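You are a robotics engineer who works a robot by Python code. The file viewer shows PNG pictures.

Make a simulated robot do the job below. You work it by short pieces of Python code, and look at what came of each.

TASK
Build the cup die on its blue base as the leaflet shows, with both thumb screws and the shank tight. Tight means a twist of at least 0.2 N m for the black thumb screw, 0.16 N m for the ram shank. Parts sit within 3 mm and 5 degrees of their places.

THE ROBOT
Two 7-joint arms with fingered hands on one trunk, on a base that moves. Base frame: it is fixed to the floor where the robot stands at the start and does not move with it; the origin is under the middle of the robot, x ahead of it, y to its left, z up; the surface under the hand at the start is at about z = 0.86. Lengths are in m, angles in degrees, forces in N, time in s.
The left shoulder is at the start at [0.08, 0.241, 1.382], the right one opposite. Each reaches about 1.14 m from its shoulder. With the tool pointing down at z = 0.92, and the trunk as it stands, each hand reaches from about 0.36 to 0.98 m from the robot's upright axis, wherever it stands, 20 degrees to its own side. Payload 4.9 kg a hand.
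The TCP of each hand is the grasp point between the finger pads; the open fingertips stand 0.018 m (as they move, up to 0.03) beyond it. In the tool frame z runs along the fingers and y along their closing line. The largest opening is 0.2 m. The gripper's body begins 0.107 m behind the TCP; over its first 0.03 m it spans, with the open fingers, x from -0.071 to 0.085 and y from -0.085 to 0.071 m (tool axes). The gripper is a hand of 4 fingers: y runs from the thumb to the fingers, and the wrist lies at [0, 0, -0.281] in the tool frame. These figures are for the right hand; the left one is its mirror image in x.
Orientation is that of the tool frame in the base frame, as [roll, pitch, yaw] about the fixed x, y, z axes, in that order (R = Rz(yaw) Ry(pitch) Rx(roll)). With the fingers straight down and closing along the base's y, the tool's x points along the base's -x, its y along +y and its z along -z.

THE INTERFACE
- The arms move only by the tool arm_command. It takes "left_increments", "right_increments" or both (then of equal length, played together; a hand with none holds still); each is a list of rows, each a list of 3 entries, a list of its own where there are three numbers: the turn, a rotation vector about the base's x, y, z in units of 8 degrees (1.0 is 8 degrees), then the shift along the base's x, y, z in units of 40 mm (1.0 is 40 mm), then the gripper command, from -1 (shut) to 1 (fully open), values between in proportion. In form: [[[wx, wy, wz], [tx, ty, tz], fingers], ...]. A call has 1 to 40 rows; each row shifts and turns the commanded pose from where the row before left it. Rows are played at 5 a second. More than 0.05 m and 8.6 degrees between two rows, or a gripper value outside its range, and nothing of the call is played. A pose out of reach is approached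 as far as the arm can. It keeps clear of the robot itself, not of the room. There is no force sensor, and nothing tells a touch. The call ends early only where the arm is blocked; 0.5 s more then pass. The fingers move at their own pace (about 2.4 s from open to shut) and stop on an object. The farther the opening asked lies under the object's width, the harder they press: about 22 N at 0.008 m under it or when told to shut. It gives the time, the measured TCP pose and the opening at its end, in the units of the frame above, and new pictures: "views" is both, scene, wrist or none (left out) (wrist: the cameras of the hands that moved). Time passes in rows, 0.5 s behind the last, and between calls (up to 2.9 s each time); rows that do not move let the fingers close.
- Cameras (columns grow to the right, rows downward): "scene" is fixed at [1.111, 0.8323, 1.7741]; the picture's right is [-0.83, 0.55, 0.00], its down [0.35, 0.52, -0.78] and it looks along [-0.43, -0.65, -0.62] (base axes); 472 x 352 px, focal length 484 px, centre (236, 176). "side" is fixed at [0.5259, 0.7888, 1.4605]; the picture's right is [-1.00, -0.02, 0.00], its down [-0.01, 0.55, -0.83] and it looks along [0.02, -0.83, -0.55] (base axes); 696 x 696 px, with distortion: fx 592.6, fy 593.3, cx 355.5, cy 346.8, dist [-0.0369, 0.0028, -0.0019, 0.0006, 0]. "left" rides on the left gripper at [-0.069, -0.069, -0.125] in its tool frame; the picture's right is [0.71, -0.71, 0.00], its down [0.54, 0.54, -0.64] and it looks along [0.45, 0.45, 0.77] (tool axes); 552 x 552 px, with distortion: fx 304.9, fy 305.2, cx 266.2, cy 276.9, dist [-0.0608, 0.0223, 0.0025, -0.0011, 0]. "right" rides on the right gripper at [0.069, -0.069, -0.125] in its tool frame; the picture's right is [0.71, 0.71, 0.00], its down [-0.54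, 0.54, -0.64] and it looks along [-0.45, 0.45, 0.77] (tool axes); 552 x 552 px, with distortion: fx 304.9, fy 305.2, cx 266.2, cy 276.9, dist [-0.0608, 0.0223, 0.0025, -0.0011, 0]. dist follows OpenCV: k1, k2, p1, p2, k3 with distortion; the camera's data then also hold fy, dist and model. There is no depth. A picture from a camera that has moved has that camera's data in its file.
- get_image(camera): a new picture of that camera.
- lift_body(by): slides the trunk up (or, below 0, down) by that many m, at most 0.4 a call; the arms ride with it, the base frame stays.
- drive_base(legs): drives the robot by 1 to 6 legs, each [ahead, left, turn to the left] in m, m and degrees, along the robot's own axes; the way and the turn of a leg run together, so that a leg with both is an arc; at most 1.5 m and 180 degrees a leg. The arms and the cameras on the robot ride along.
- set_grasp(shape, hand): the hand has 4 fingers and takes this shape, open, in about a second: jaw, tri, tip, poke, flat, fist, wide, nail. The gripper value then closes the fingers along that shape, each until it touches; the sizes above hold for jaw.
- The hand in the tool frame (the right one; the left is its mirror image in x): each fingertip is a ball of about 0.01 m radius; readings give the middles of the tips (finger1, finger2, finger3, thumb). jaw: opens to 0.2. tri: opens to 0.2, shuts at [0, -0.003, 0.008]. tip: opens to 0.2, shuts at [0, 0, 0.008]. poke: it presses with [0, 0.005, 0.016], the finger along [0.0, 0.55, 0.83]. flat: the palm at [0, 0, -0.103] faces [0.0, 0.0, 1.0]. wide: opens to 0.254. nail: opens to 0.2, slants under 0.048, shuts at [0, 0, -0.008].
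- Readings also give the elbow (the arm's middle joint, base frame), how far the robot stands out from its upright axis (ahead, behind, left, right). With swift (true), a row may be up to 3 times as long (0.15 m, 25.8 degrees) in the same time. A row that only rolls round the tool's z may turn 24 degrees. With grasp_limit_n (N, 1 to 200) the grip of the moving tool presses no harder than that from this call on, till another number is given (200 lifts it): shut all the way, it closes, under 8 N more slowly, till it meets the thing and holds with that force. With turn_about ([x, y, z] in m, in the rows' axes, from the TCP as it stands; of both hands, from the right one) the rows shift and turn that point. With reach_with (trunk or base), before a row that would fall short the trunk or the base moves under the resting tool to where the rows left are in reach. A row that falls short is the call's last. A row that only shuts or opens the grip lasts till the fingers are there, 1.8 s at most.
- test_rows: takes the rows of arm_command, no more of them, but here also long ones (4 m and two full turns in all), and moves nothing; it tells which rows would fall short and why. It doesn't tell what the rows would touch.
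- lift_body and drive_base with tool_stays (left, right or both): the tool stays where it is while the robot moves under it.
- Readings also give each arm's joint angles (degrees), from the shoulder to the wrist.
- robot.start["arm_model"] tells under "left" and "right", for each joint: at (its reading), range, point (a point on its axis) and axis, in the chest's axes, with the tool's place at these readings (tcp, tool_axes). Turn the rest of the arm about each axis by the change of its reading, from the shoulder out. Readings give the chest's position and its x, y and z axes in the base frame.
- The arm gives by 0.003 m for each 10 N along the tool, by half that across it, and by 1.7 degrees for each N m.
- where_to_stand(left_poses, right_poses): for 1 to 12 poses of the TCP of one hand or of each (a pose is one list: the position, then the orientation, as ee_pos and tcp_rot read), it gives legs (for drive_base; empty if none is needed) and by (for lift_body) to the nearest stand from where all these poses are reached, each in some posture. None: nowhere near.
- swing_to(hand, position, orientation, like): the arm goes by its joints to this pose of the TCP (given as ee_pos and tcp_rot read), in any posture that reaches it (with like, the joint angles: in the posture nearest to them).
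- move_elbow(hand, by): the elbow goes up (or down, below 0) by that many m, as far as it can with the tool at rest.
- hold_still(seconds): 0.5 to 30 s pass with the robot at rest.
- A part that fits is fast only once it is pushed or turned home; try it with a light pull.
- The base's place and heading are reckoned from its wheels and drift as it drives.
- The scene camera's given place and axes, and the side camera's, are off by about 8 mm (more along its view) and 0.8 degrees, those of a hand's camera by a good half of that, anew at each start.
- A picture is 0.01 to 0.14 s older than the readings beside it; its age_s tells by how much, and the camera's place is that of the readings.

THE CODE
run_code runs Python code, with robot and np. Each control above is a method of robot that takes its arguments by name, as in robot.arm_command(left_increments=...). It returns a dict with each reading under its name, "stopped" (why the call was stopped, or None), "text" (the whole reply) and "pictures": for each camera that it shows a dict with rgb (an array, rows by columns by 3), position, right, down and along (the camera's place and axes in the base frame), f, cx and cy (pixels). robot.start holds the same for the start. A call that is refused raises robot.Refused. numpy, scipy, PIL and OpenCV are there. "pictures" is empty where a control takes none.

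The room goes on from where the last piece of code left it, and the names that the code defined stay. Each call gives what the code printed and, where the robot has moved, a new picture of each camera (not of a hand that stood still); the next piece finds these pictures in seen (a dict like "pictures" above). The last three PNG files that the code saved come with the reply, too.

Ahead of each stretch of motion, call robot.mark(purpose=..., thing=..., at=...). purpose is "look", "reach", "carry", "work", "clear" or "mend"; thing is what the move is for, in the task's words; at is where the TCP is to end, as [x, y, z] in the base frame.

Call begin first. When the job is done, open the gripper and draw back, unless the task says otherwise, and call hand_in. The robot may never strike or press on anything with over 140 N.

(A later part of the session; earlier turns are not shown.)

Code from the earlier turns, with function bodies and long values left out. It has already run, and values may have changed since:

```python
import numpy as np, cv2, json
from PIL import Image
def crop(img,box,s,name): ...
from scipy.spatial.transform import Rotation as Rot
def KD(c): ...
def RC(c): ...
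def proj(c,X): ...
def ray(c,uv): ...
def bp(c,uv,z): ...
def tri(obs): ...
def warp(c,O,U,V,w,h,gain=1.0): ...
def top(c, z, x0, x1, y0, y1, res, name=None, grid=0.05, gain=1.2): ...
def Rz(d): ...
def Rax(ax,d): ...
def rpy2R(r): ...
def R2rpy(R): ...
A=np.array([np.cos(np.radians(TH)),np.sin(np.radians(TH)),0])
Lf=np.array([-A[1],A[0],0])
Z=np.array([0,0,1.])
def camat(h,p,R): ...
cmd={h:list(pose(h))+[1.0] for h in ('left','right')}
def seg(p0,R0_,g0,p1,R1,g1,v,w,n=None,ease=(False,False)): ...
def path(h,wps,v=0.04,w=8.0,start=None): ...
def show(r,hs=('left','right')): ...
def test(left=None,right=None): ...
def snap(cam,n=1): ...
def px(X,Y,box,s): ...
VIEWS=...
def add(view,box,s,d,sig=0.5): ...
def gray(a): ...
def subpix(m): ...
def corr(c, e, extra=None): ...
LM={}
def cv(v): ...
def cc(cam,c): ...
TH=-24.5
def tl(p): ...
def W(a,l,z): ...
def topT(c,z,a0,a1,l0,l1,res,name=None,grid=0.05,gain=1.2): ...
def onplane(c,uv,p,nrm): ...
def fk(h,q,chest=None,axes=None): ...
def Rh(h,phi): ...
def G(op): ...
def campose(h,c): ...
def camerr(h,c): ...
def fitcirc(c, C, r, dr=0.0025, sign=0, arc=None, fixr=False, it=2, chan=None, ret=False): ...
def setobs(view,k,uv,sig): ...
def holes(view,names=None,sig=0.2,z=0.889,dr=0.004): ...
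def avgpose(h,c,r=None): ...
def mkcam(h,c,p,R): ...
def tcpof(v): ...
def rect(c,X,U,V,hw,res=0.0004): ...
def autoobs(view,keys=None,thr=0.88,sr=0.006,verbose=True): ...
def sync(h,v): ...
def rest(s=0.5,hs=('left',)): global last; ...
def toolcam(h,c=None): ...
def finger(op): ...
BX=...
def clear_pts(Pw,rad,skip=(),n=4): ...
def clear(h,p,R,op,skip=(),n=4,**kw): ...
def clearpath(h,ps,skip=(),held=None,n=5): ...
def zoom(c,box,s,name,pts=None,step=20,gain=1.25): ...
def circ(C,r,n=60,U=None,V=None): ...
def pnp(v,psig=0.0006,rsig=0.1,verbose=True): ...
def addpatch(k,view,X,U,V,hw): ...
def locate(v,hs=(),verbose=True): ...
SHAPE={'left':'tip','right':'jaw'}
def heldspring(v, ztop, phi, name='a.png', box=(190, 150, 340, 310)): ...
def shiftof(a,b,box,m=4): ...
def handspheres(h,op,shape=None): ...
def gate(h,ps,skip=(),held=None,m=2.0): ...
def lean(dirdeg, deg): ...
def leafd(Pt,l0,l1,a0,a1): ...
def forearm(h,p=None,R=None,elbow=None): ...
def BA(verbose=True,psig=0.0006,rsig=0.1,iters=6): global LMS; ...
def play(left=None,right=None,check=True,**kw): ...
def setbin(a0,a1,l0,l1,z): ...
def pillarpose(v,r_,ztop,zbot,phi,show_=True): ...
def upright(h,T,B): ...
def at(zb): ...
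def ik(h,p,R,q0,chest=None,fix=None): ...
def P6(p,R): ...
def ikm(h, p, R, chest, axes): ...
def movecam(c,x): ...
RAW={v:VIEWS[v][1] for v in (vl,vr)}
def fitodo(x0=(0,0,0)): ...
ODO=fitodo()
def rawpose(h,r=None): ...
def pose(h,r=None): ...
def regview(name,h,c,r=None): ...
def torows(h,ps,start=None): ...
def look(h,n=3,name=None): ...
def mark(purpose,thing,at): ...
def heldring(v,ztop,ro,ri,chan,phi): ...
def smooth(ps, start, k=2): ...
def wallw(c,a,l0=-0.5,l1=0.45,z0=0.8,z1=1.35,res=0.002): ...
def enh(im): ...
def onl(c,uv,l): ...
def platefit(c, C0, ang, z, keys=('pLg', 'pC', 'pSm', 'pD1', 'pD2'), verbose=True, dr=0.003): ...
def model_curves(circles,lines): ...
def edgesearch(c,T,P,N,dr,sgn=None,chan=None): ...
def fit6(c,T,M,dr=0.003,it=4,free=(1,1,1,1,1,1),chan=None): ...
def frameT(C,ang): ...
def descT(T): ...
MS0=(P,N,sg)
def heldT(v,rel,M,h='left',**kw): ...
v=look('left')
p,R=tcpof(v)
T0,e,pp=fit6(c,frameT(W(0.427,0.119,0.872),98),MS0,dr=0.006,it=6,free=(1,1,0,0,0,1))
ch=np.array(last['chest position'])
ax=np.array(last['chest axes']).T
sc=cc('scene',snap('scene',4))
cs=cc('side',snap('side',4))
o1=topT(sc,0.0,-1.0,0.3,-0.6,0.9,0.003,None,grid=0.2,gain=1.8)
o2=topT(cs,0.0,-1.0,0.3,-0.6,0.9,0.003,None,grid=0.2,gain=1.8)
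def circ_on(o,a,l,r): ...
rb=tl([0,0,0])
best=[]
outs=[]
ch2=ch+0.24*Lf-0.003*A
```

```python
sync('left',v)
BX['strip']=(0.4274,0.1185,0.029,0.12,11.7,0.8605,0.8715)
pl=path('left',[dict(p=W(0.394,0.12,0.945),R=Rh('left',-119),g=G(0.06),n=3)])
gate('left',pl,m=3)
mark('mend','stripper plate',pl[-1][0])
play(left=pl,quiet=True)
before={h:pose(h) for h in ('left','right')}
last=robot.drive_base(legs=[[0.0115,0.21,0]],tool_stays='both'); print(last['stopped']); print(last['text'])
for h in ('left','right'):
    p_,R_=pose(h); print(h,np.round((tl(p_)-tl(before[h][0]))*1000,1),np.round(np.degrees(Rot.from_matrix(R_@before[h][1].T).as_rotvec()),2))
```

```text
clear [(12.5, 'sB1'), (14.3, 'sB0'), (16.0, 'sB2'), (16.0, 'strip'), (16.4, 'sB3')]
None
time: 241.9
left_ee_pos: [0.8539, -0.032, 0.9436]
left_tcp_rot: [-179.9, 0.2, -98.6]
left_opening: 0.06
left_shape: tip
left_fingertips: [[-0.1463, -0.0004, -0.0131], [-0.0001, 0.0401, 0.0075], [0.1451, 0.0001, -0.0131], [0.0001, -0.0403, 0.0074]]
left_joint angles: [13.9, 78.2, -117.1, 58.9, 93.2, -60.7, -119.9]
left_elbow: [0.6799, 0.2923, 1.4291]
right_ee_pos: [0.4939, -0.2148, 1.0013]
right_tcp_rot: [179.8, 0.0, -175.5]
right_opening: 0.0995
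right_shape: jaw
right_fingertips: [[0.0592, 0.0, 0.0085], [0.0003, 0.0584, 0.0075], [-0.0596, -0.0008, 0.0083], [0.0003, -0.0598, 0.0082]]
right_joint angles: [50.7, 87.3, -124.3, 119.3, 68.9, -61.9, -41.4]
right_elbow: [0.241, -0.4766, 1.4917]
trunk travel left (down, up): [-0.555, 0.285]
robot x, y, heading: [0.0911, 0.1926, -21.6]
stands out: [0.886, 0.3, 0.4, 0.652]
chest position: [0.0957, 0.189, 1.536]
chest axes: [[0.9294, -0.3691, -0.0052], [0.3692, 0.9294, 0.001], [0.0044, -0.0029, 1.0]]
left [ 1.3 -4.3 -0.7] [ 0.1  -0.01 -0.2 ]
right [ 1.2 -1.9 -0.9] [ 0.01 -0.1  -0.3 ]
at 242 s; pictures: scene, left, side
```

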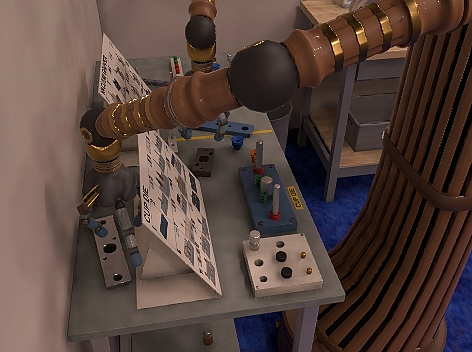

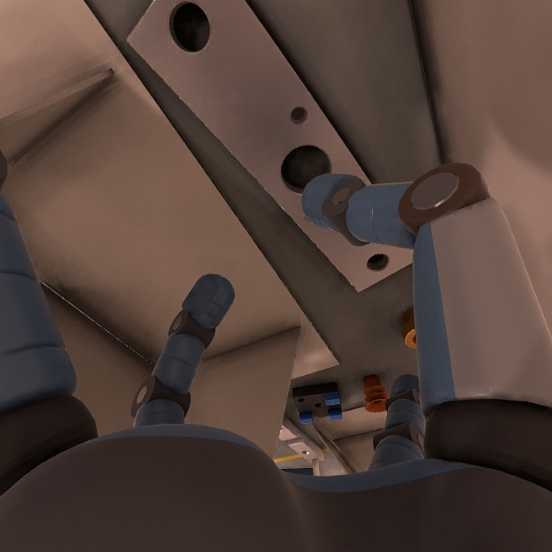

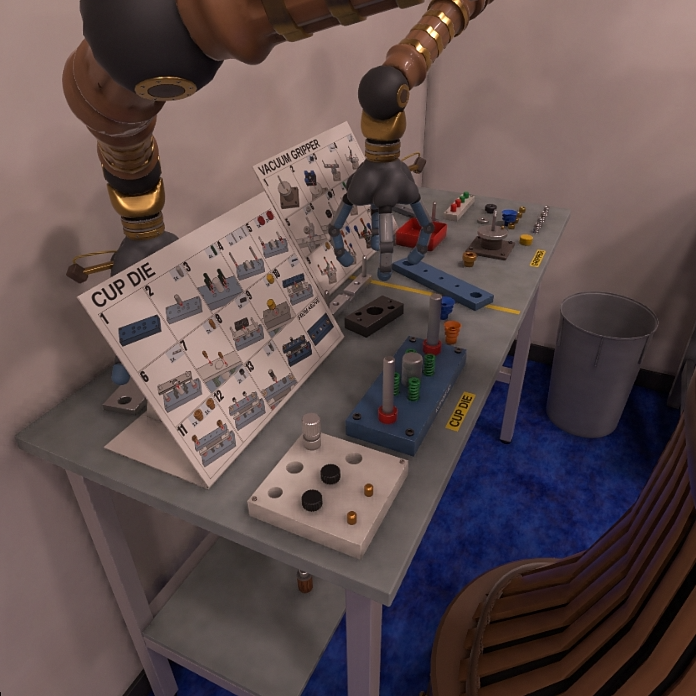

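```python
T74,e,_=fit6(cv('L74'),T0,MS0,dr=0.002); print(descT(T74),e)
# die block, measured before the drive
c57=cv('R57'); locate('R57'); c57=cv('R57')
DH={}
for k,r in dict(dC=0.0162,dD1=0.0064,dD2=0.0064,dS1=0.0045,dS2=0.0045).items():
    C,r_,e=fitcirc(c57,LM[k],r,0.0025,sign=1,it=3); DH[k]=(C,r_); print(k,tl(C),tl(LM[k]),round(2000*r_,1),round(e*1000,2))
ODO_old=np.array(ODO).copy(); RAW.clear()
vl=look('left'); vr=look('right')
Tn,e,_=fit6(cv(vl),T74,MS0,dr=0.006,it=6); print(descT(Tn),e)
for k,(x,y) in dict(qL=(0.1,0),qC=(0,0),qS=(-0.1,0),qD=(0.03,-0.017)).items():
    LM[k]=T74[0]+T74[1]@np.array([x,y,0]); setobs(vl,k,proj(cv(vl),Tn[0]+Tn[1]@np.array([x,y,0])),0.8)
for k,(C,r) in DH.items():
    C2,r_,e=fitcirc(cv(vr),C,r,0.004,sign=1,it=4); print(k,tl(C2),round(2000*r_,1),round(e*1000,2)); setobs(vr,k,proj(cv(vr),C2)+proj(c57,LM[k])-proj(c57,C),0.4)
autoobs(vr)
x=fitodo(ODO_old); print(ODO_old,x)
zoom(cv(vr),(190,80,330,260),6,'a.png',gain=2.2)
```

```text
centre [0.4283 0.1197 0.8743] ang 101.69  slope along 0.11 across 0.34 0.13548491551917433
R57 n 4 rms 0.2 VE [ 0.2 -0.8 -0.2] [-0.06 -0.01 -0.07] tcp [ 0.1426 -0.1986  1.0014] vs cmd [ 2.6 -1.1  1.4]
dC [ 0.1503 -0.1977  0.8856] [ 0.1504 -0.1973  0.8856] 32.8 0.14
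dD1 [ 0.1743 -0.1732  0.8855] [ 0.1745 -0.173   0.8855] 12.8 0.12
dD2 [ 0.1262 -0.2223  0.8856] [ 0.1262 -0.2221  0.8856] 13.4 0.08
dS1 [ 0.1626 -0.1518  0.8856] [ 0.1626 -0.1521  0.8856] 9.3 0.06
dS2 [ 0.1384 -0.2424  0.8856] [ 0.1379 -0.2432  0.8856] 9.8 0.03
L75 err mm [-0.4 -3.3 -1.4] rot [ 0.22 -0.13 -0.02]
R76 err mm [ 1.7 -1.7  1.1] rot [ 0.22  0.04 -0.35]
centre [0.4281 0.122  0.8724] ang 101.75  slope along 0.24 across 0.26 0.13369653899887163
dC [ 0.1494 -0.1951  0.8856] 32.5 0.08
dD1 [ 0.1733 -0.1705  0.8855] 13.0 0.11
dD2 [ 0.1253 -0.2195  0.8856] 13.2 0.06
dS1 [ 0.1615 -0.1492  0.8856] 8.9 0.08
dS2 [ 0.1375 -0.2396  0.8856] 9.6 0.08
R76 [('lf13', 0.98, [-4.9, 1.3]), ('lf14', 0.94, [-4.4, 1.2]), ('lf22', 0.95, [-4.9, 1.8]), ('lf23', 0.96, [-5.6, 1.7])]
odo [-0.001  -0.0013  0.0861] [0.0005 0.0011 0.0796] cost 5.452273509796542
[-0.0004  0.0011  0.1038] [-0.001  -0.0013  0.0861]
at 242 s; pictures: a.png
```

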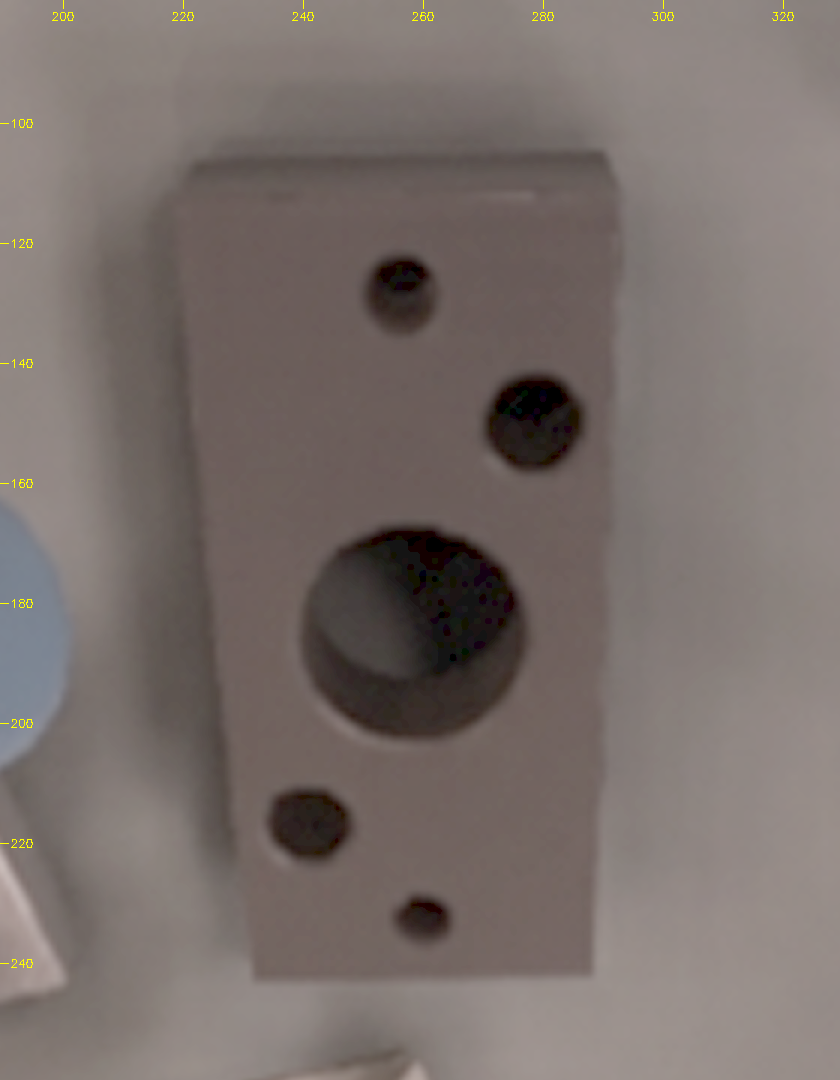

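```python
ODO=x.copy(); sync('left',vl); sync('right',vr)
p,R=tcpof(vl); cl=clear('left',p,R,0.2,shape='jaw',n=4); print(tl(p),cl); assert cl[0][0]>4
T0,e,_=fit6(cv(vl),T74,MS0,dr=0.003,free=(1,1,1,0,0,1)); print(descT(T0))
mark('reach','stripper plate',p)
last=robot.set_grasp(shape='jaw',hand='left'); cmd['left'][2]=1.0; SHAPE['left']='jaw'
Rp=Rh('left',-84); Cg=T0[0].copy()
pl=path('left',[dict(g=G(0.14),hold=1),dict(p=[*Cg[:2],0.897],R=Rp,g=G(0.112),n=5)])
gate('left',pl[1:],m=2)
print(clear('left',np.array([*Cg[:2],0.8805]),Rp,0.112,n=5),forearm('left',np.array([*Cg[:2],0.8805]),Rp))
mark('reach','stripper plate',pl[-1][0])
play(left=pl,quiet=True)
v=look('left'); c=cv(v); p,R=tcpof(v); print(last['left_opening'],last['left_joint angles'],forearm('left'))
T0,e,pp=fit6(c,T0,MS0,dr=0.003,it=4,free=(1,1,1,0,0,1)); print(descT(T0),e)
for t in last['left_fingertips']: print(np.round(T0[1].T@(p+R@np.array(t)-T0[0])*1000,1))
```

```text
[0.3939 0.1142 0.9443] [(7.4, 'wall'), (10.4, 'sB2'), (16.6, 'sB3'), (19.4, 'sB1')]
centre [0.4283 0.1195 0.873 ] ang 101.74  slope along 0.11 across 0.34
clear [(5.8, 'wall'), (10.6, 'strip'), (14.0, 'stand1'), (18.0, 'table'), (24.6, 'sB4')]
[(0.2, 'stand1'), (1.3, 'strip'), (1.5, 'table'), (5.8, 'wall'), (33.8, 'sB2')] [(47.7, 'wall'), (48.3, 'leaf1'), (110.8, 'sB8')]
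L77 err mm [ 0.9  2.1 -1.3] rot [ 0.02  0.11 -0.1 ]
0.1127 [6.3, 71.4, -114.0, 38.2, 96.9, -60.5, -97.9] [(45.9, 'wall'), (52.1, 'leaf1'), (115.4, 'sB8')]
centre [0.4289 0.1202 0.8728] ang 101.67  slope along 0.10 across 0.34 0.13023091129848102
[52.3 41.1 14.5]
[-40.9  50.4  14.8]
[-49.1 -42.3  15.7]
[ 42.9 -51.7  15.2]
at 247 s; pictures: scene, left, side
```

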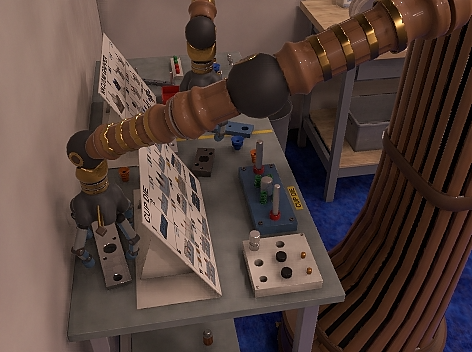

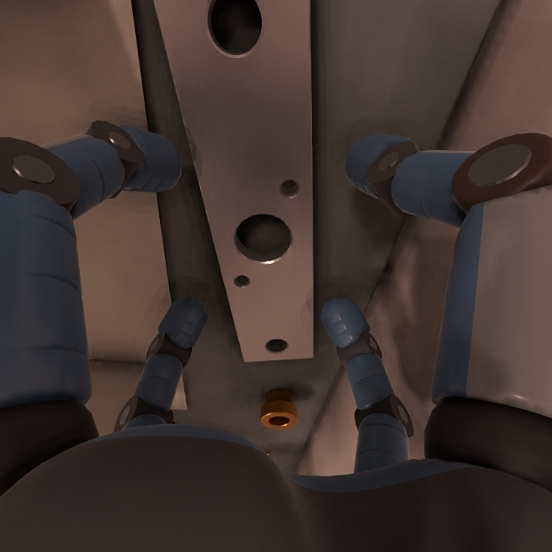

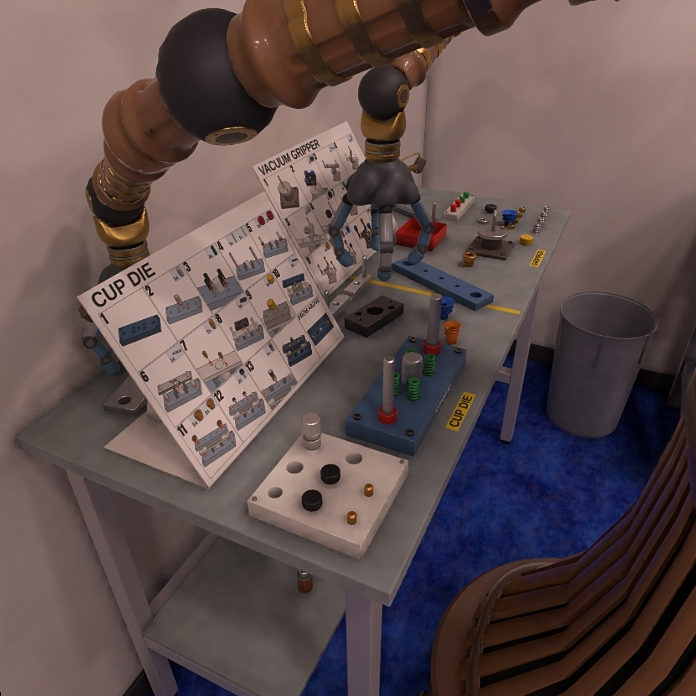

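```python
sync('left',v); Cg=T0[0].copy(); zt=0.8802
pl=path('left',[dict(p=[*Cg[:2],zt+0.003],R=Rp,n=2,ease=False),dict(p=[*Cg[:2],zt],g=G(0.10),n=2,ease=False)])
pl+=[(pl[-1][0],Rp,-1.0)]*2
mark('reach','stripper plate',pl[-1][0])
play(left=pl,quiet=True,grasp_limit_n=200)
v=look('left'); c=cv(v); p,R=tcpof(v); print(last['left_opening'],last['left_fingertips'])
best=min((fit6(c,frameT(T0[0],a_),MS0,dr=0.004,it=5,free=(1,1,1,0,0,1)) for a_ in (101.7,99,96.5)),key=lambda t:t[1]); T0,e,pp=best; print(descT(T0),e)
assert e<0.3 and last['left_opening']>0.07
rel0=(R.T@(T0[0]-p),R.T@T0[1])
ang=np.degrees(np.arctan2(T0[1][:,0]@Lf,T0[1][:,0]@A)); R1=Rz(90-ang)@cmd['left'][1]
def hand_for(C,R_,z): q_=C-R_@rel0[0]; q_[2]=z; return q_
sync('left',v); R1=Rz(90-ang)@Rp
pl=path('left',[dict(p=hand_for(W(0.429,0.15,0),R1,p[2]+0.003),R=R1,n=3),dict(p=hand_for(W(0.43,0.305,0),R1,p[2]+0.002),v=0.028)])
print(clearpath('left',[(p_,R_,G(0.085)) for p_,R_,g in pl],skip=('strip','table')))
mark('carry','stripper plate',pl[-1][0])
play(left=pl,quiet=True)
v=look('left'); T1,rel1,pp=heldT(v,rel0,MS0,dr=0.004); print(last['left_opening'],last['left_fingertips'],forearm('left'))
topT(cv(v),0.8613,0.33,0.53,0.25,0.42,0.00025,'a.png',grid=0.02,gain=1.5)
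```

```text
L78 err mm [ 0.4 -0.2 -0.8] rot [-0.07 -0.16  0.21]
0.0787 [[-0.0498, 0.0061, 0.0059], [-0.0027, 0.0455, 0.007], [0.048, -0.0056, 0.0064], [0.0, -0.045, 0.0071]]
centre [0.4284 0.1194 0.8729] ang 101.69  slope along 0.00 across 0.00 0.1380801744050944
[(8.3, 'sB2'), (8.5, 'wall'), (9.5, 'sB1'), (10.8, 'stand1'), (13.8, 'sB0')]
L79 err mm [ 1.9 -0.2  3.7] rot [-0.13 -0.12 -0.08]
centre [0.4317 0.296  0.8722] ang 92.53  slope along -0.05 across 0.22 fit 0.17 in tool [ 6.4  6.7 13. ] moved [6.7 5.7 6.5] [0.2  0.02 2.82]
0.0723 [[-0.0414, 0.0135, 0.0041], [-0.0071, 0.0389, 0.0049], [0.0413, -0.0096, 0.004], [-0.0005, -0.0371, 0.0041]] [(43.4, 'leaf1'), (43.5, 'wall'), (118.0, 'sB8')]
at 253 s; pictures: scene, left, side, a.png
```

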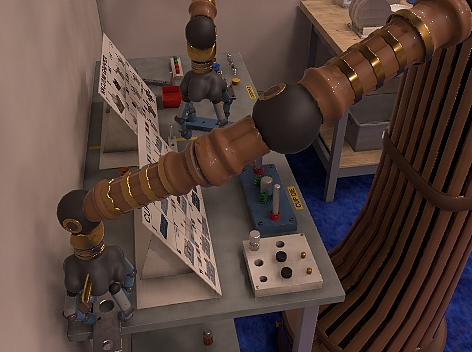

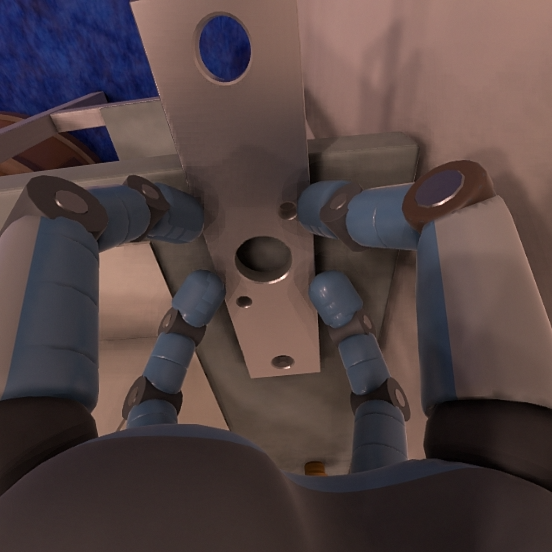

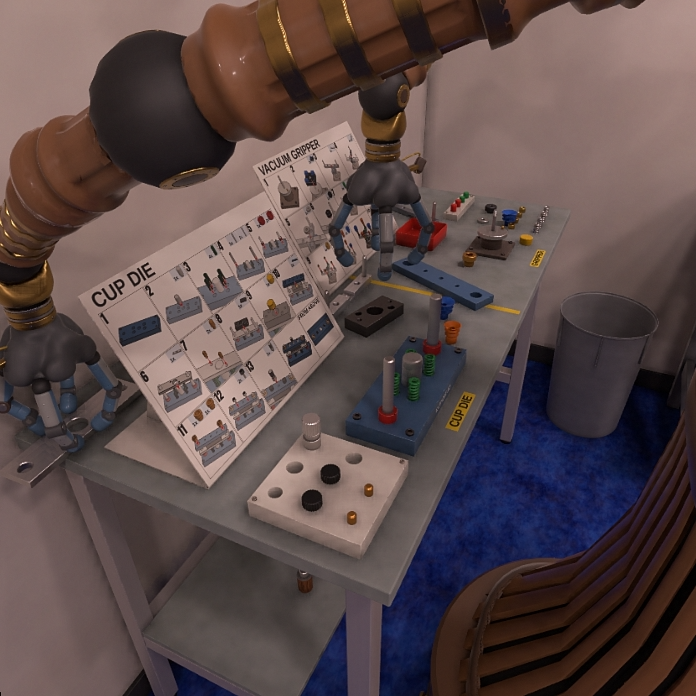

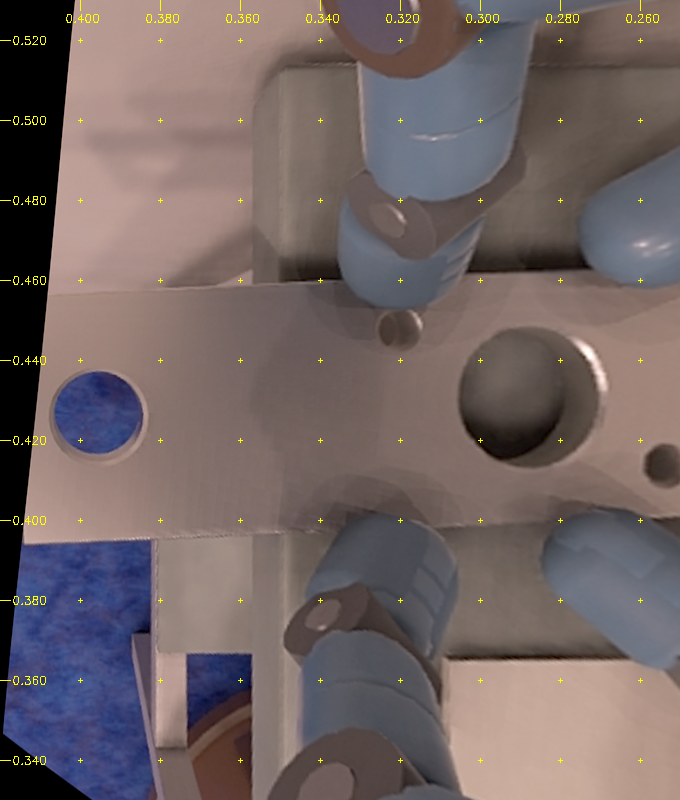

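```python
img=topT(cv(v),0.8613,0.33,0.53,0.25,0.42,0.00025,None,grid=0).astype(float).mean(2)
for a_ in (0.49,0.475,0.385):
    i=int((0.53-a_)/0.00025); p_=img[i-8:i+8].mean(0); print(a_,[(round(0.42-j*0.00025,4),int(p_[j])) for j in range(244,300,3)])
sync('left',v); p,R=tcpof(v)
Rp=Rh('left',92.5-180); Cg=T1[0]+0.02*T1[1][:,0]
pl=path('left',[dict(g=G(0.104),hold=1),dict(p=[*Cg[:2],0.8803],R=Rp,n=3,ease=False)])
pl+=[(pl[-1][0],Rp,-1.0)]*2
mark('mend','stripper plate',pl[-1][0])
play(left=pl,quiet=True,grasp_limit_n=200)
v=look('left'); c=cv(v); p,R=tcpof(v); print(last['left_opening'],last['left_fingertips'])
T0,e,pp=fit6(c,T1,MS0,dr=0.004,it=5,free=(1,1,1,0,0,1)); print(descT(T0),e)
for t in last['left_fingertips']: print(np.round(T0[1].T@(p+R@np.array(t)-T0[0])*1000,1))
rel0=(R.T@(T0[0]-p),R.T@T0[1])
zoom(c,(100,0,460,400),2.5,'a.png',gain=1.5,pts=list(pp))
```

```text
0.49 [(0.359, 114), (0.3582, 114), (0.3575, 114), (0.3568, 99), (0.356, 98), (0.3552, 98), (0.3545, 98), (0.3538, 99), (0.353, 99), (0.3522, 99), (0.3515, 99), (0.3508, 98), (0.35, 107), (0.3492, 106), (0.3485, 108), (0.3478, 101), (0.347, 96), (0.3463, 94), (0.3455, 92)]
0.475 [(0.359, 109), (0.3582, 105), (0.3575, 103), (0.3568, 93), (0.356, 94), (0.3552, 98), (0.3545, 99), (0.3538, 100), (0.353, 100), (0.3522, 101), (0.3515, 99), (0.3508, 98), (0.35, 104), (0.3492, 109), (0.3485, 110), (0.3478, 107), (0.347, 100), (0.3463, 96), (0.3455, 89)]
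0.385 [(0.359, 117), (0.3582, 115), (0.3575, 116), (0.3568, 98), (0.356, 97), (0.3552, 97), (0.3545, 97), (0.3538, 97), (0.353, 95), (0.3522, 96), (0.3515, 97), (0.3508, 97), (0.35, 104), (0.3492, 111), (0.3485, 114), (0.3478, 100), (0.347, 90), (0.3463, 85), (0.3455, 81)]
L80 err mm [-0.8  3.  -2.8] rot [ 0.17 -0.02 -0.12]
0.0819 [[-0.0458, 0.0045, 0.0058], [-0.0045, 0.0461, 0.006], [0.0457, -0.0045, 0.0061], [-0.0004, -0.0499, 0.0067]]
centre [0.4312 0.2955 0.8716] ang 92.17  slope along -0.05 across 0.22 0.13997081606686113
[52.5 35.9  0.1]
[-6.1 35.9 -0.3]
[ -5.5 -35.4  -0.2]
[ 59.2 -34.6  -0.6]
at 256 s; pictures: scene, left, side, a.png
```

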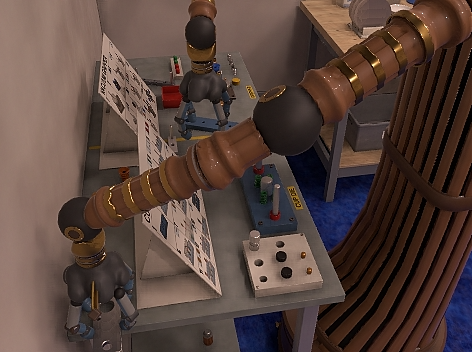

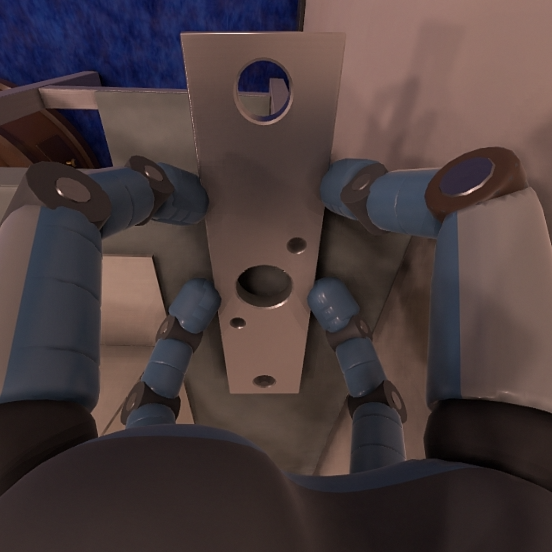

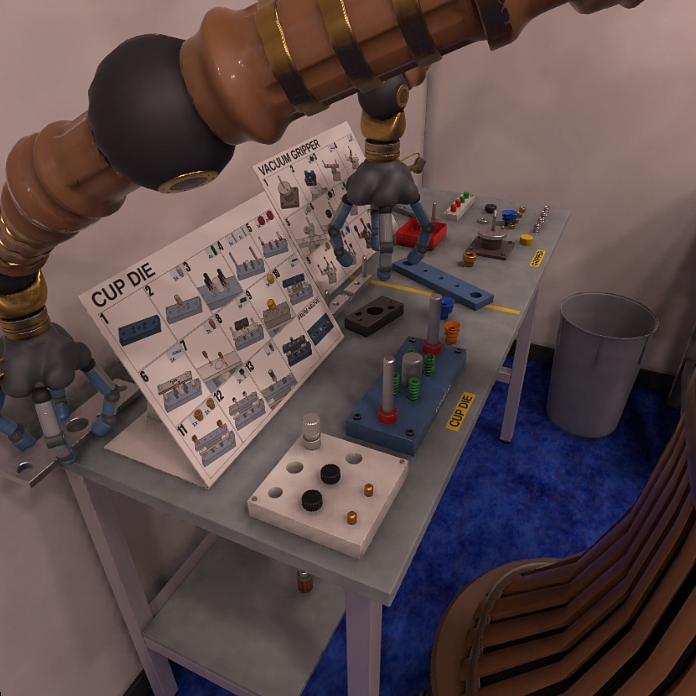

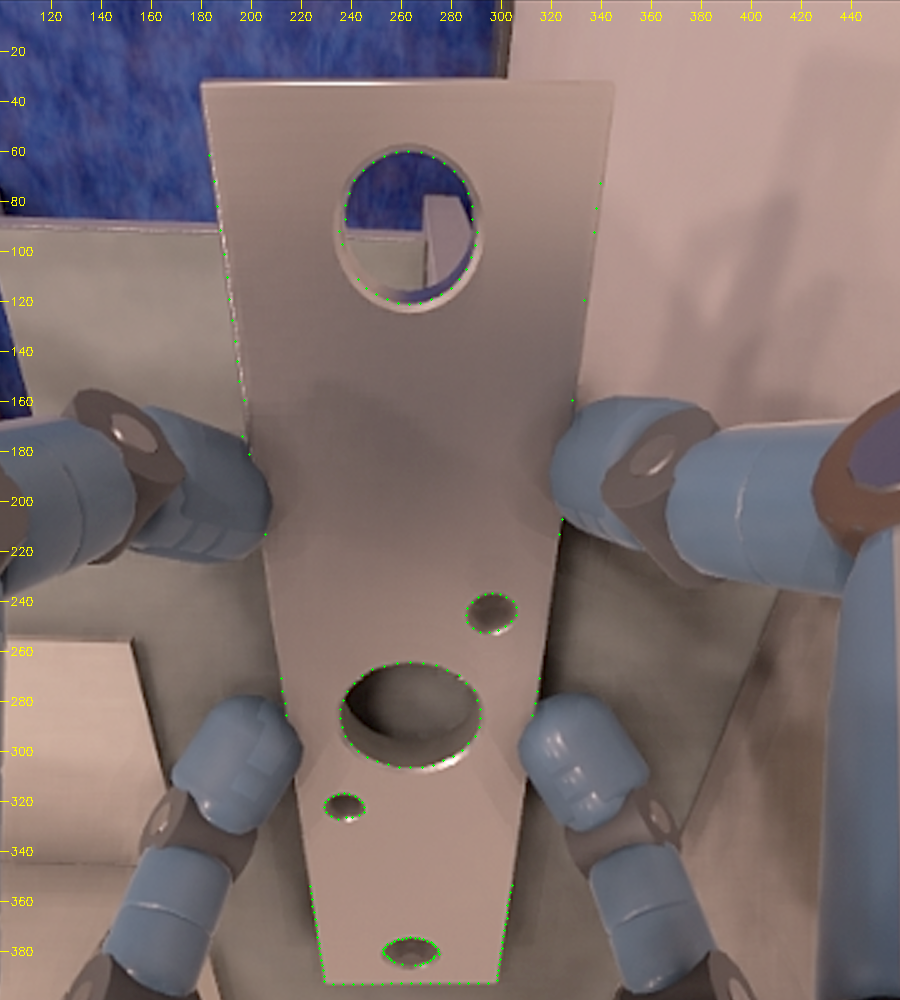

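```python
d=W(0.429,0.3395,0)-T0[0]; d[2]=0.0005; print(tl(p+d))
pl=path('left',[dict(d=d,v=0.012)])
mark('carry','stripper plate',p+d)
play(left=pl,quiet=True)
v=look('left'); T1,rel1,pp=heldT(v,rel0,MS0,dr=0.004); print(last['left_opening'],last['left_fingertips'],forearm('left'),last['left_joint angles'])
c=cv(v); p,R=tcpof(v)
for t in last['left_fingertips']: print(np.round(T1[1].T@(p+R@np.array(t)-T1[0])*1000,1))
topT(cv(v),0.8613,0.30,0.53,0.25,0.48,0.00025,'a.png',grid=0.02,gain=1.5)
```

```text
[0.4279 0.3629 0.878 ]
L81 err mm [-3.8 -1.  -1.7] rot [-0.16  0.08 -0.13]
centre [0.4256 0.3344 0.8733] ang 92.06  slope along -0.22 across 0.27 fit 0.15 in tool [17.1 17.6  5.9] moved [0.5 1.1 0.1] [ 0.08 -0.17 -0.1 ]
0.0819 [[-0.0454, 0.0037, 0.0066], [-0.0033, 0.0457, 0.006], [0.0457, -0.0044, 0.0057], [-0.0004, -0.0499, 0.0067]] [(50.8, 'wall'), (52.2, 'leaf1'), (142.3, 'sB8')] [23.5, 69.6, -113.5, 36.0, 96.6, -59.6, -120.6]
[53.9 34.7 -0.8]
[-5.6 34.3 -0.3]
[ -4.5 -35.8   0.3]
[ 60.3 -35.   -0.6]
at 258 s; pictures: scene, left, side, a.png
```

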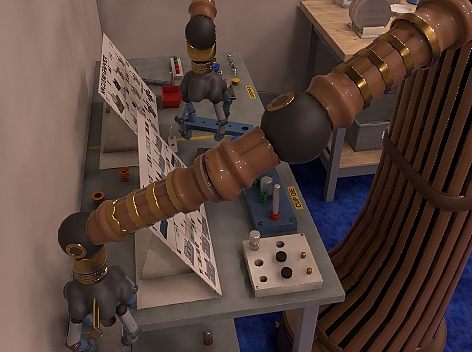

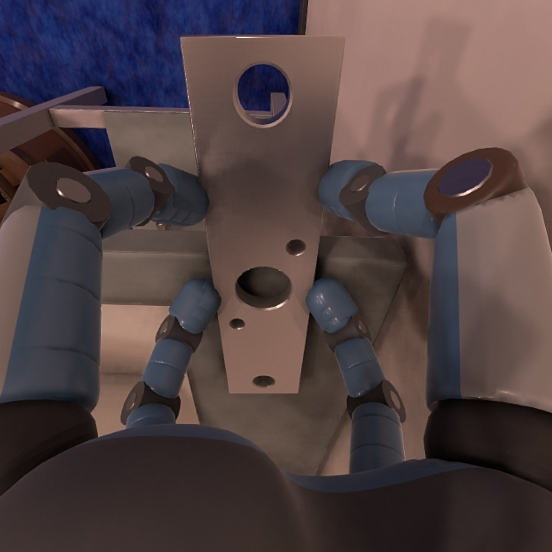

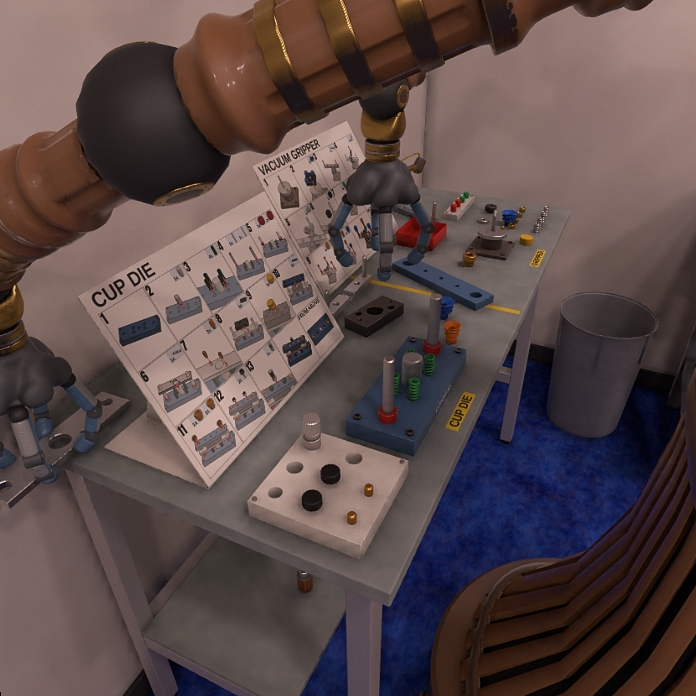

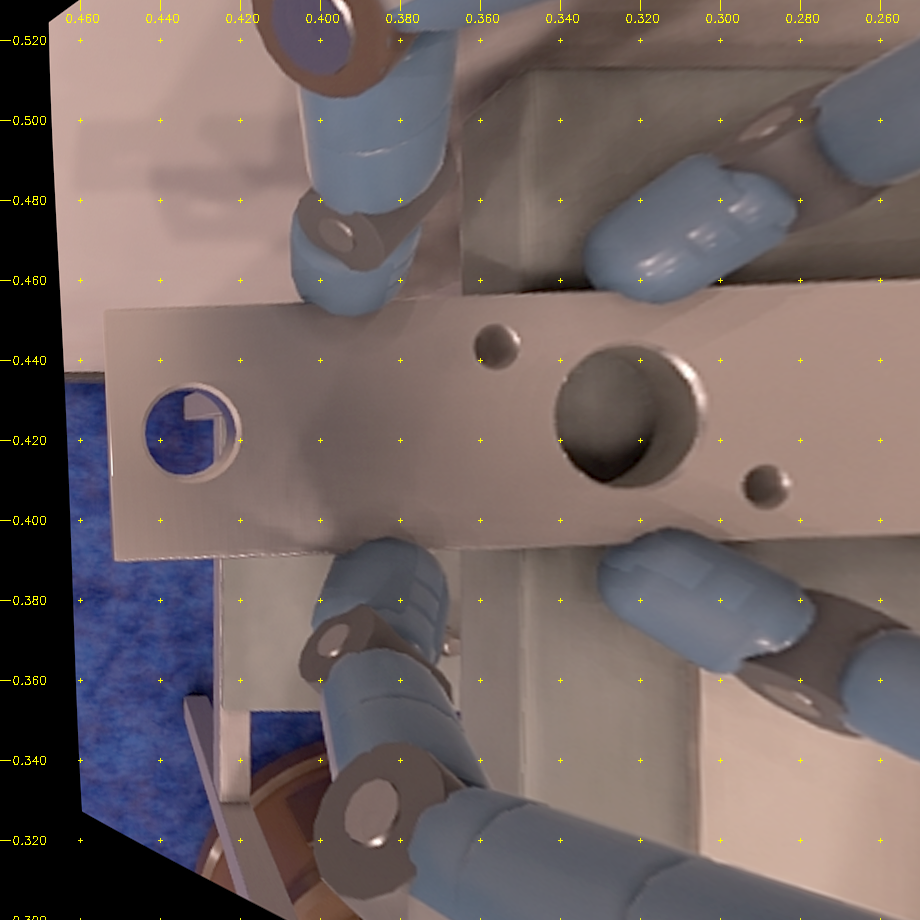

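```python
u=T1[1][:,0].copy(); u[2]=0
Cn=T1[0]+0.005*u
cm=cmd['left'][0]; dl=cm-p   # commanded minus measured
pl=path('left',[dict(d=0.005*u,n=1,ease=False),dict(hold=1),dict(g=G(0.102),hold=1)])
tg=Cn+0.066*u; tg[2]=0.8815; Rp=lean(-90,2.5)@Rh('left',92.06-180)
pl+=path('left',[dict(p=tg+np.array([dl[0]*0.5,dl[1]*0.5,0.001]),R=Rp,v=0.015)],start=pl[-1])
mark('reach','stripper plate',tg)
play(left=pl,quiet=True)
v=look('left'); c=cv(v); p,R=tcpof(v); print(last['left_opening'],last['left_joint angles'],tl(p))
T0,e,pp=fit6(c,(Cn,T1[1]),MS0,dr=0.004,it=5); print(descT(T0),e)
for t in last['left_fingertips']: print(np.round(T0[1].T@(p+R@np.array(t)-T0[0])*1000,1),tl(p+R@np.array(t)))
topT(c,T0[0][2]-0.01,0.30,0.53,0.25,0.48,0.00025,'a.png',grid=0.02,gain=1.5)
```

```text
L82 err mm [-1.8  0.5 -2.2] rot [ 0.04  0.14 -0.21]
0.1016 [24.8, 70.3, -116.0, 34.2, 97.2, -59.5, -123.3] [0.4231 0.4064 0.8803]
centre [0.4257 0.3396 0.8728] ang 92.53  slope along -0.24 across 0.28 0.16124809203345608
[111.2  42.1   1.1] [0.3787 0.4488 0.8736]
[24.4 42.5 -2.7] [0.3821 0.3621 0.8703]
[ 24.9 -42.9  -2.2] [0.4674 0.3664 0.8704]
[108.9 -43.9   2. ] [0.4648 0.4503 0.8742]
at 262 s; pictures: scene, left, side, a.png
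```

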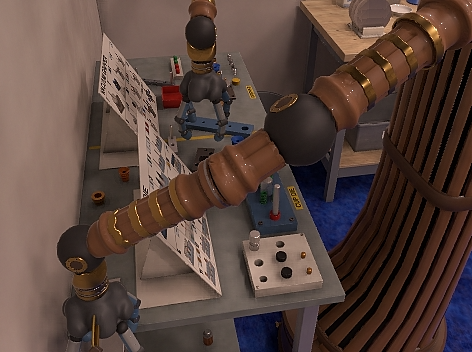

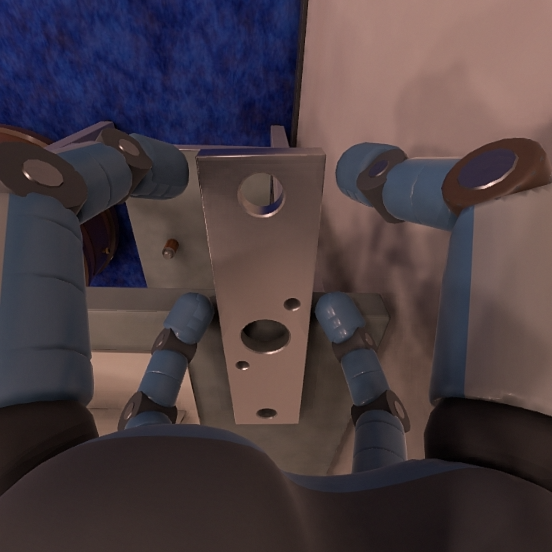

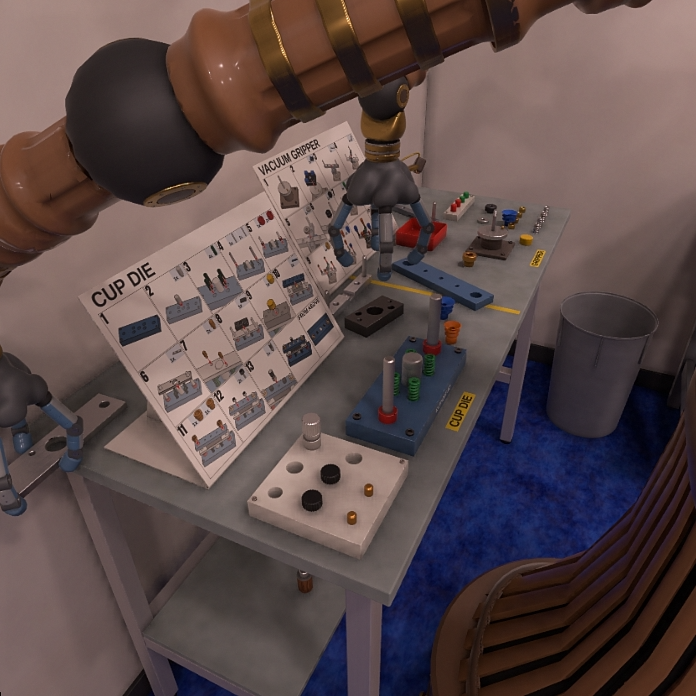

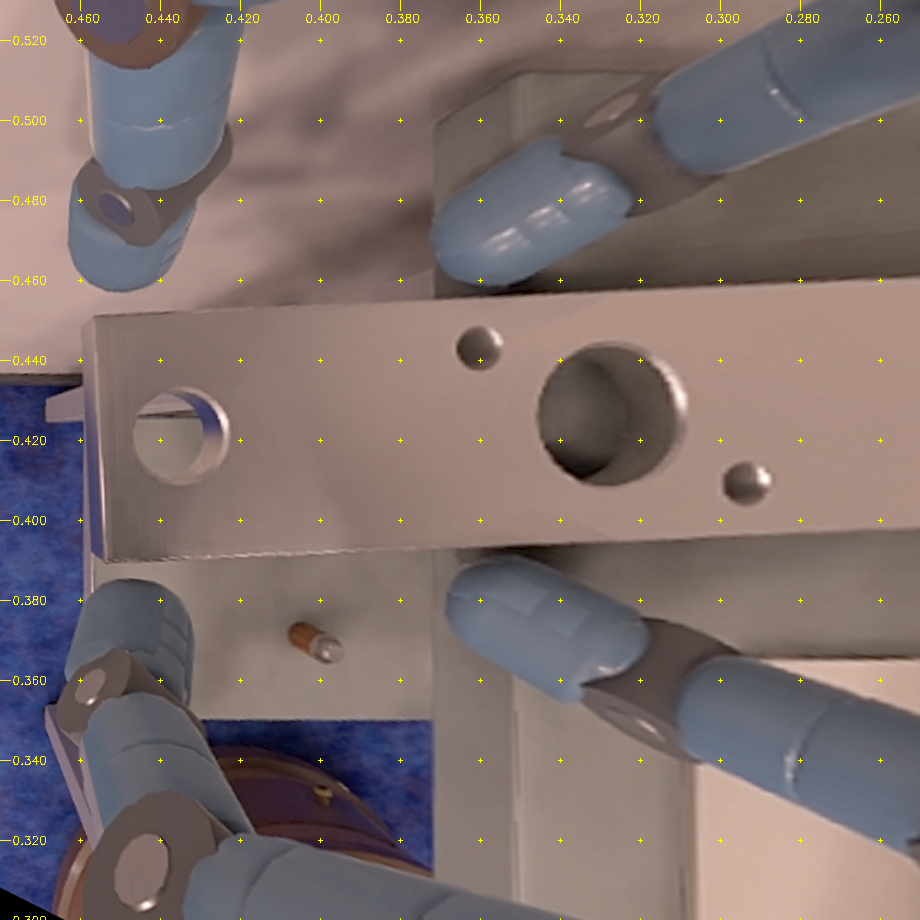

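```python
sync('left',v)
Rp=lean(-90,2.5)@Rh('left',92.5-180)
tg=p+np.array([0,0,-0.0065])+T0[1][:,1]*0.0004
pl=path('left',[dict(p=tg,R=Rp,g=G(0.095),n=3,ease=False)])
pl+=[(pl[-1][0],Rp,-1.0)]*2
mark('reach','stripper plate',tg)
play(left=pl,quiet=True,grasp_limit_n=200)
v=look('left'); c=cv(v); p,R=tcpof(v); print(last['left_opening'],last['left_fingertips'],tl(p))
T0,e,pp=fit6(c,T0,MS0,dr=0.004,it=5); print(descT(T0),e)
def tipsrel(v,T,h='left'):
    p,R=tcpof(v)
    print('tips in part frame',[np.round(T[1].T@(p+R@np.array(t)-T[0])*1000,1).tolist() for t in last[h+'_fingertips']])
tipsrel(v,T0)
rel0=(R.T@(T0[0]-p),R.T@T0[1])
zoom(c,(120,100,420,450),3,'a.png',gain=1.5,pts=list(pp))
```

```text
L83 err mm [-0.4 -0.7 -2.4] rot [0.07 0.42 0.11]
0.083 [[-0.0459, 0.0033, 0.0058], [-0.0036, 0.046, 0.0053], [0.0465, -0.0053, 0.0055], [0.0001, -0.0501, 0.0069]] [0.4223 0.4057 0.8714]
centre [0.4262 0.339  0.8726] ang 93.15  slope along -0.15 across -0.00 0.15766320032617784
tips in part frame [[97.5, 34.7, -5.2], [37.5, 35.6, -7.4], [37.6, -36.1, -8.0], [102.1, -35.6, -6.5]]
at 264 s; pictures: scene, left, side, a.png
```

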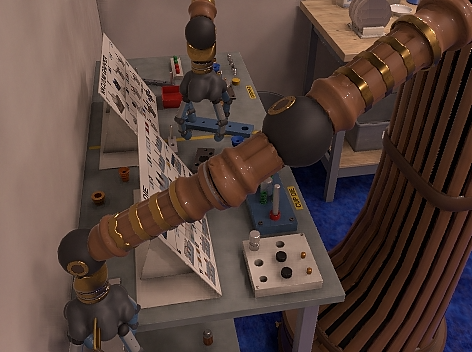

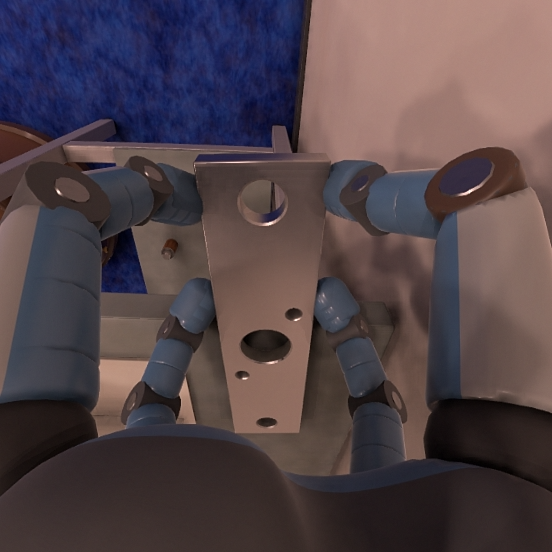

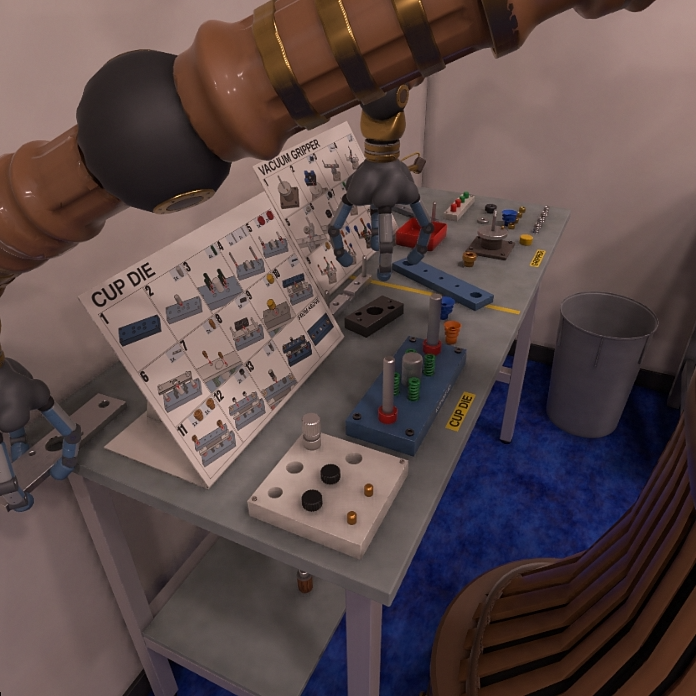

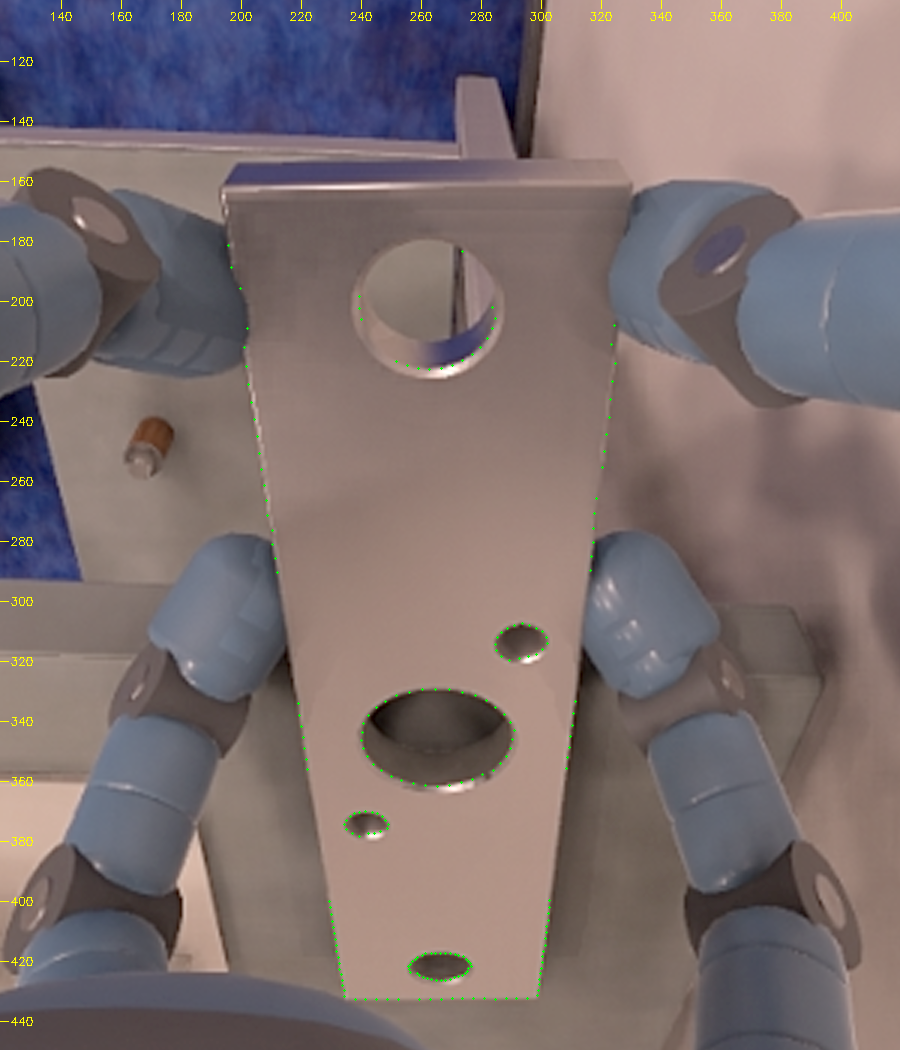

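```python
sync('left',v); R1=lean(90,2.5)@Rp
pl=path('left',[dict(d=0.015*Z-0.004*Lf,R=R1,n=3,ease=False),dict(d=0.017*Z-0.045*Lf+0.004*A,n=3)])
mark('carry','stripper plate',pl[-1][0])
play(left=pl,quiet=True)
def heldT2(v,rel,M,angs=(0,-3,-6,-10),axis=1,**kw):
    c=cv(v); p,R=tcpof(v); res=[]
    for a_ in angs:
        rv=np.zeros(3); rv[axis]=np.radians(a_); Rr=Rot.from_rotvec(rv).as_matrix()
        piv=rel[1].T@(-rel[0]); piv[2]=0   # turn about the point under the TCP
        r0=rel[0]+rel[1]@(piv-Rr@piv)
        res.append(fit6(c,(p+R@r0,R@rel[1]@Rr),M,**kw))
    T,e,pp=min(res,key=lambda t:t[1]); r=(R.T@(T[0]-p),R.T@T[1])
    print(descT(T),'fit %.2f'%e,'in tool',np.round(r[0]*1000,1),'moved',np.round((r[0]-rel[0])*1000,1),np.round(np.degrees(Rot.from_matrix(rel[1].T@r[1]).as_rotvec()),2))
    return T,r,pp
v=look('left'); T1,rel1,pp=heldT2(v,rel0,MS0,dr=0.004,it=5); tipsrel(v,T1); print(last['left_opening'],last['time'])
zoom(cv(v),(120,100,420,450),3,'a.png',gain=1.5,pts=list(pp))
```

```text
L84 err mm [-0.5  1.8  1.6] rot [-0.22 -0.38  0.35]
centre [0.4311 0.2915 0.9062] ang 93.59  slope along -3.87 across 6.24 fit 0.45 in tool [48.9 46.1 -1.1] moved [ 1.1 -0.5  2.8] [6.96 1.26 0.16]
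tips in part frame [[83.6, 16.1, -6.9], [52.1, 17.0, -8.3], [51.0, -16.3, -5.7], [86.0, -17.9, -1.3]]
0.0276 267.3
at 267 s; pictures: scene, left, side, a.png
```

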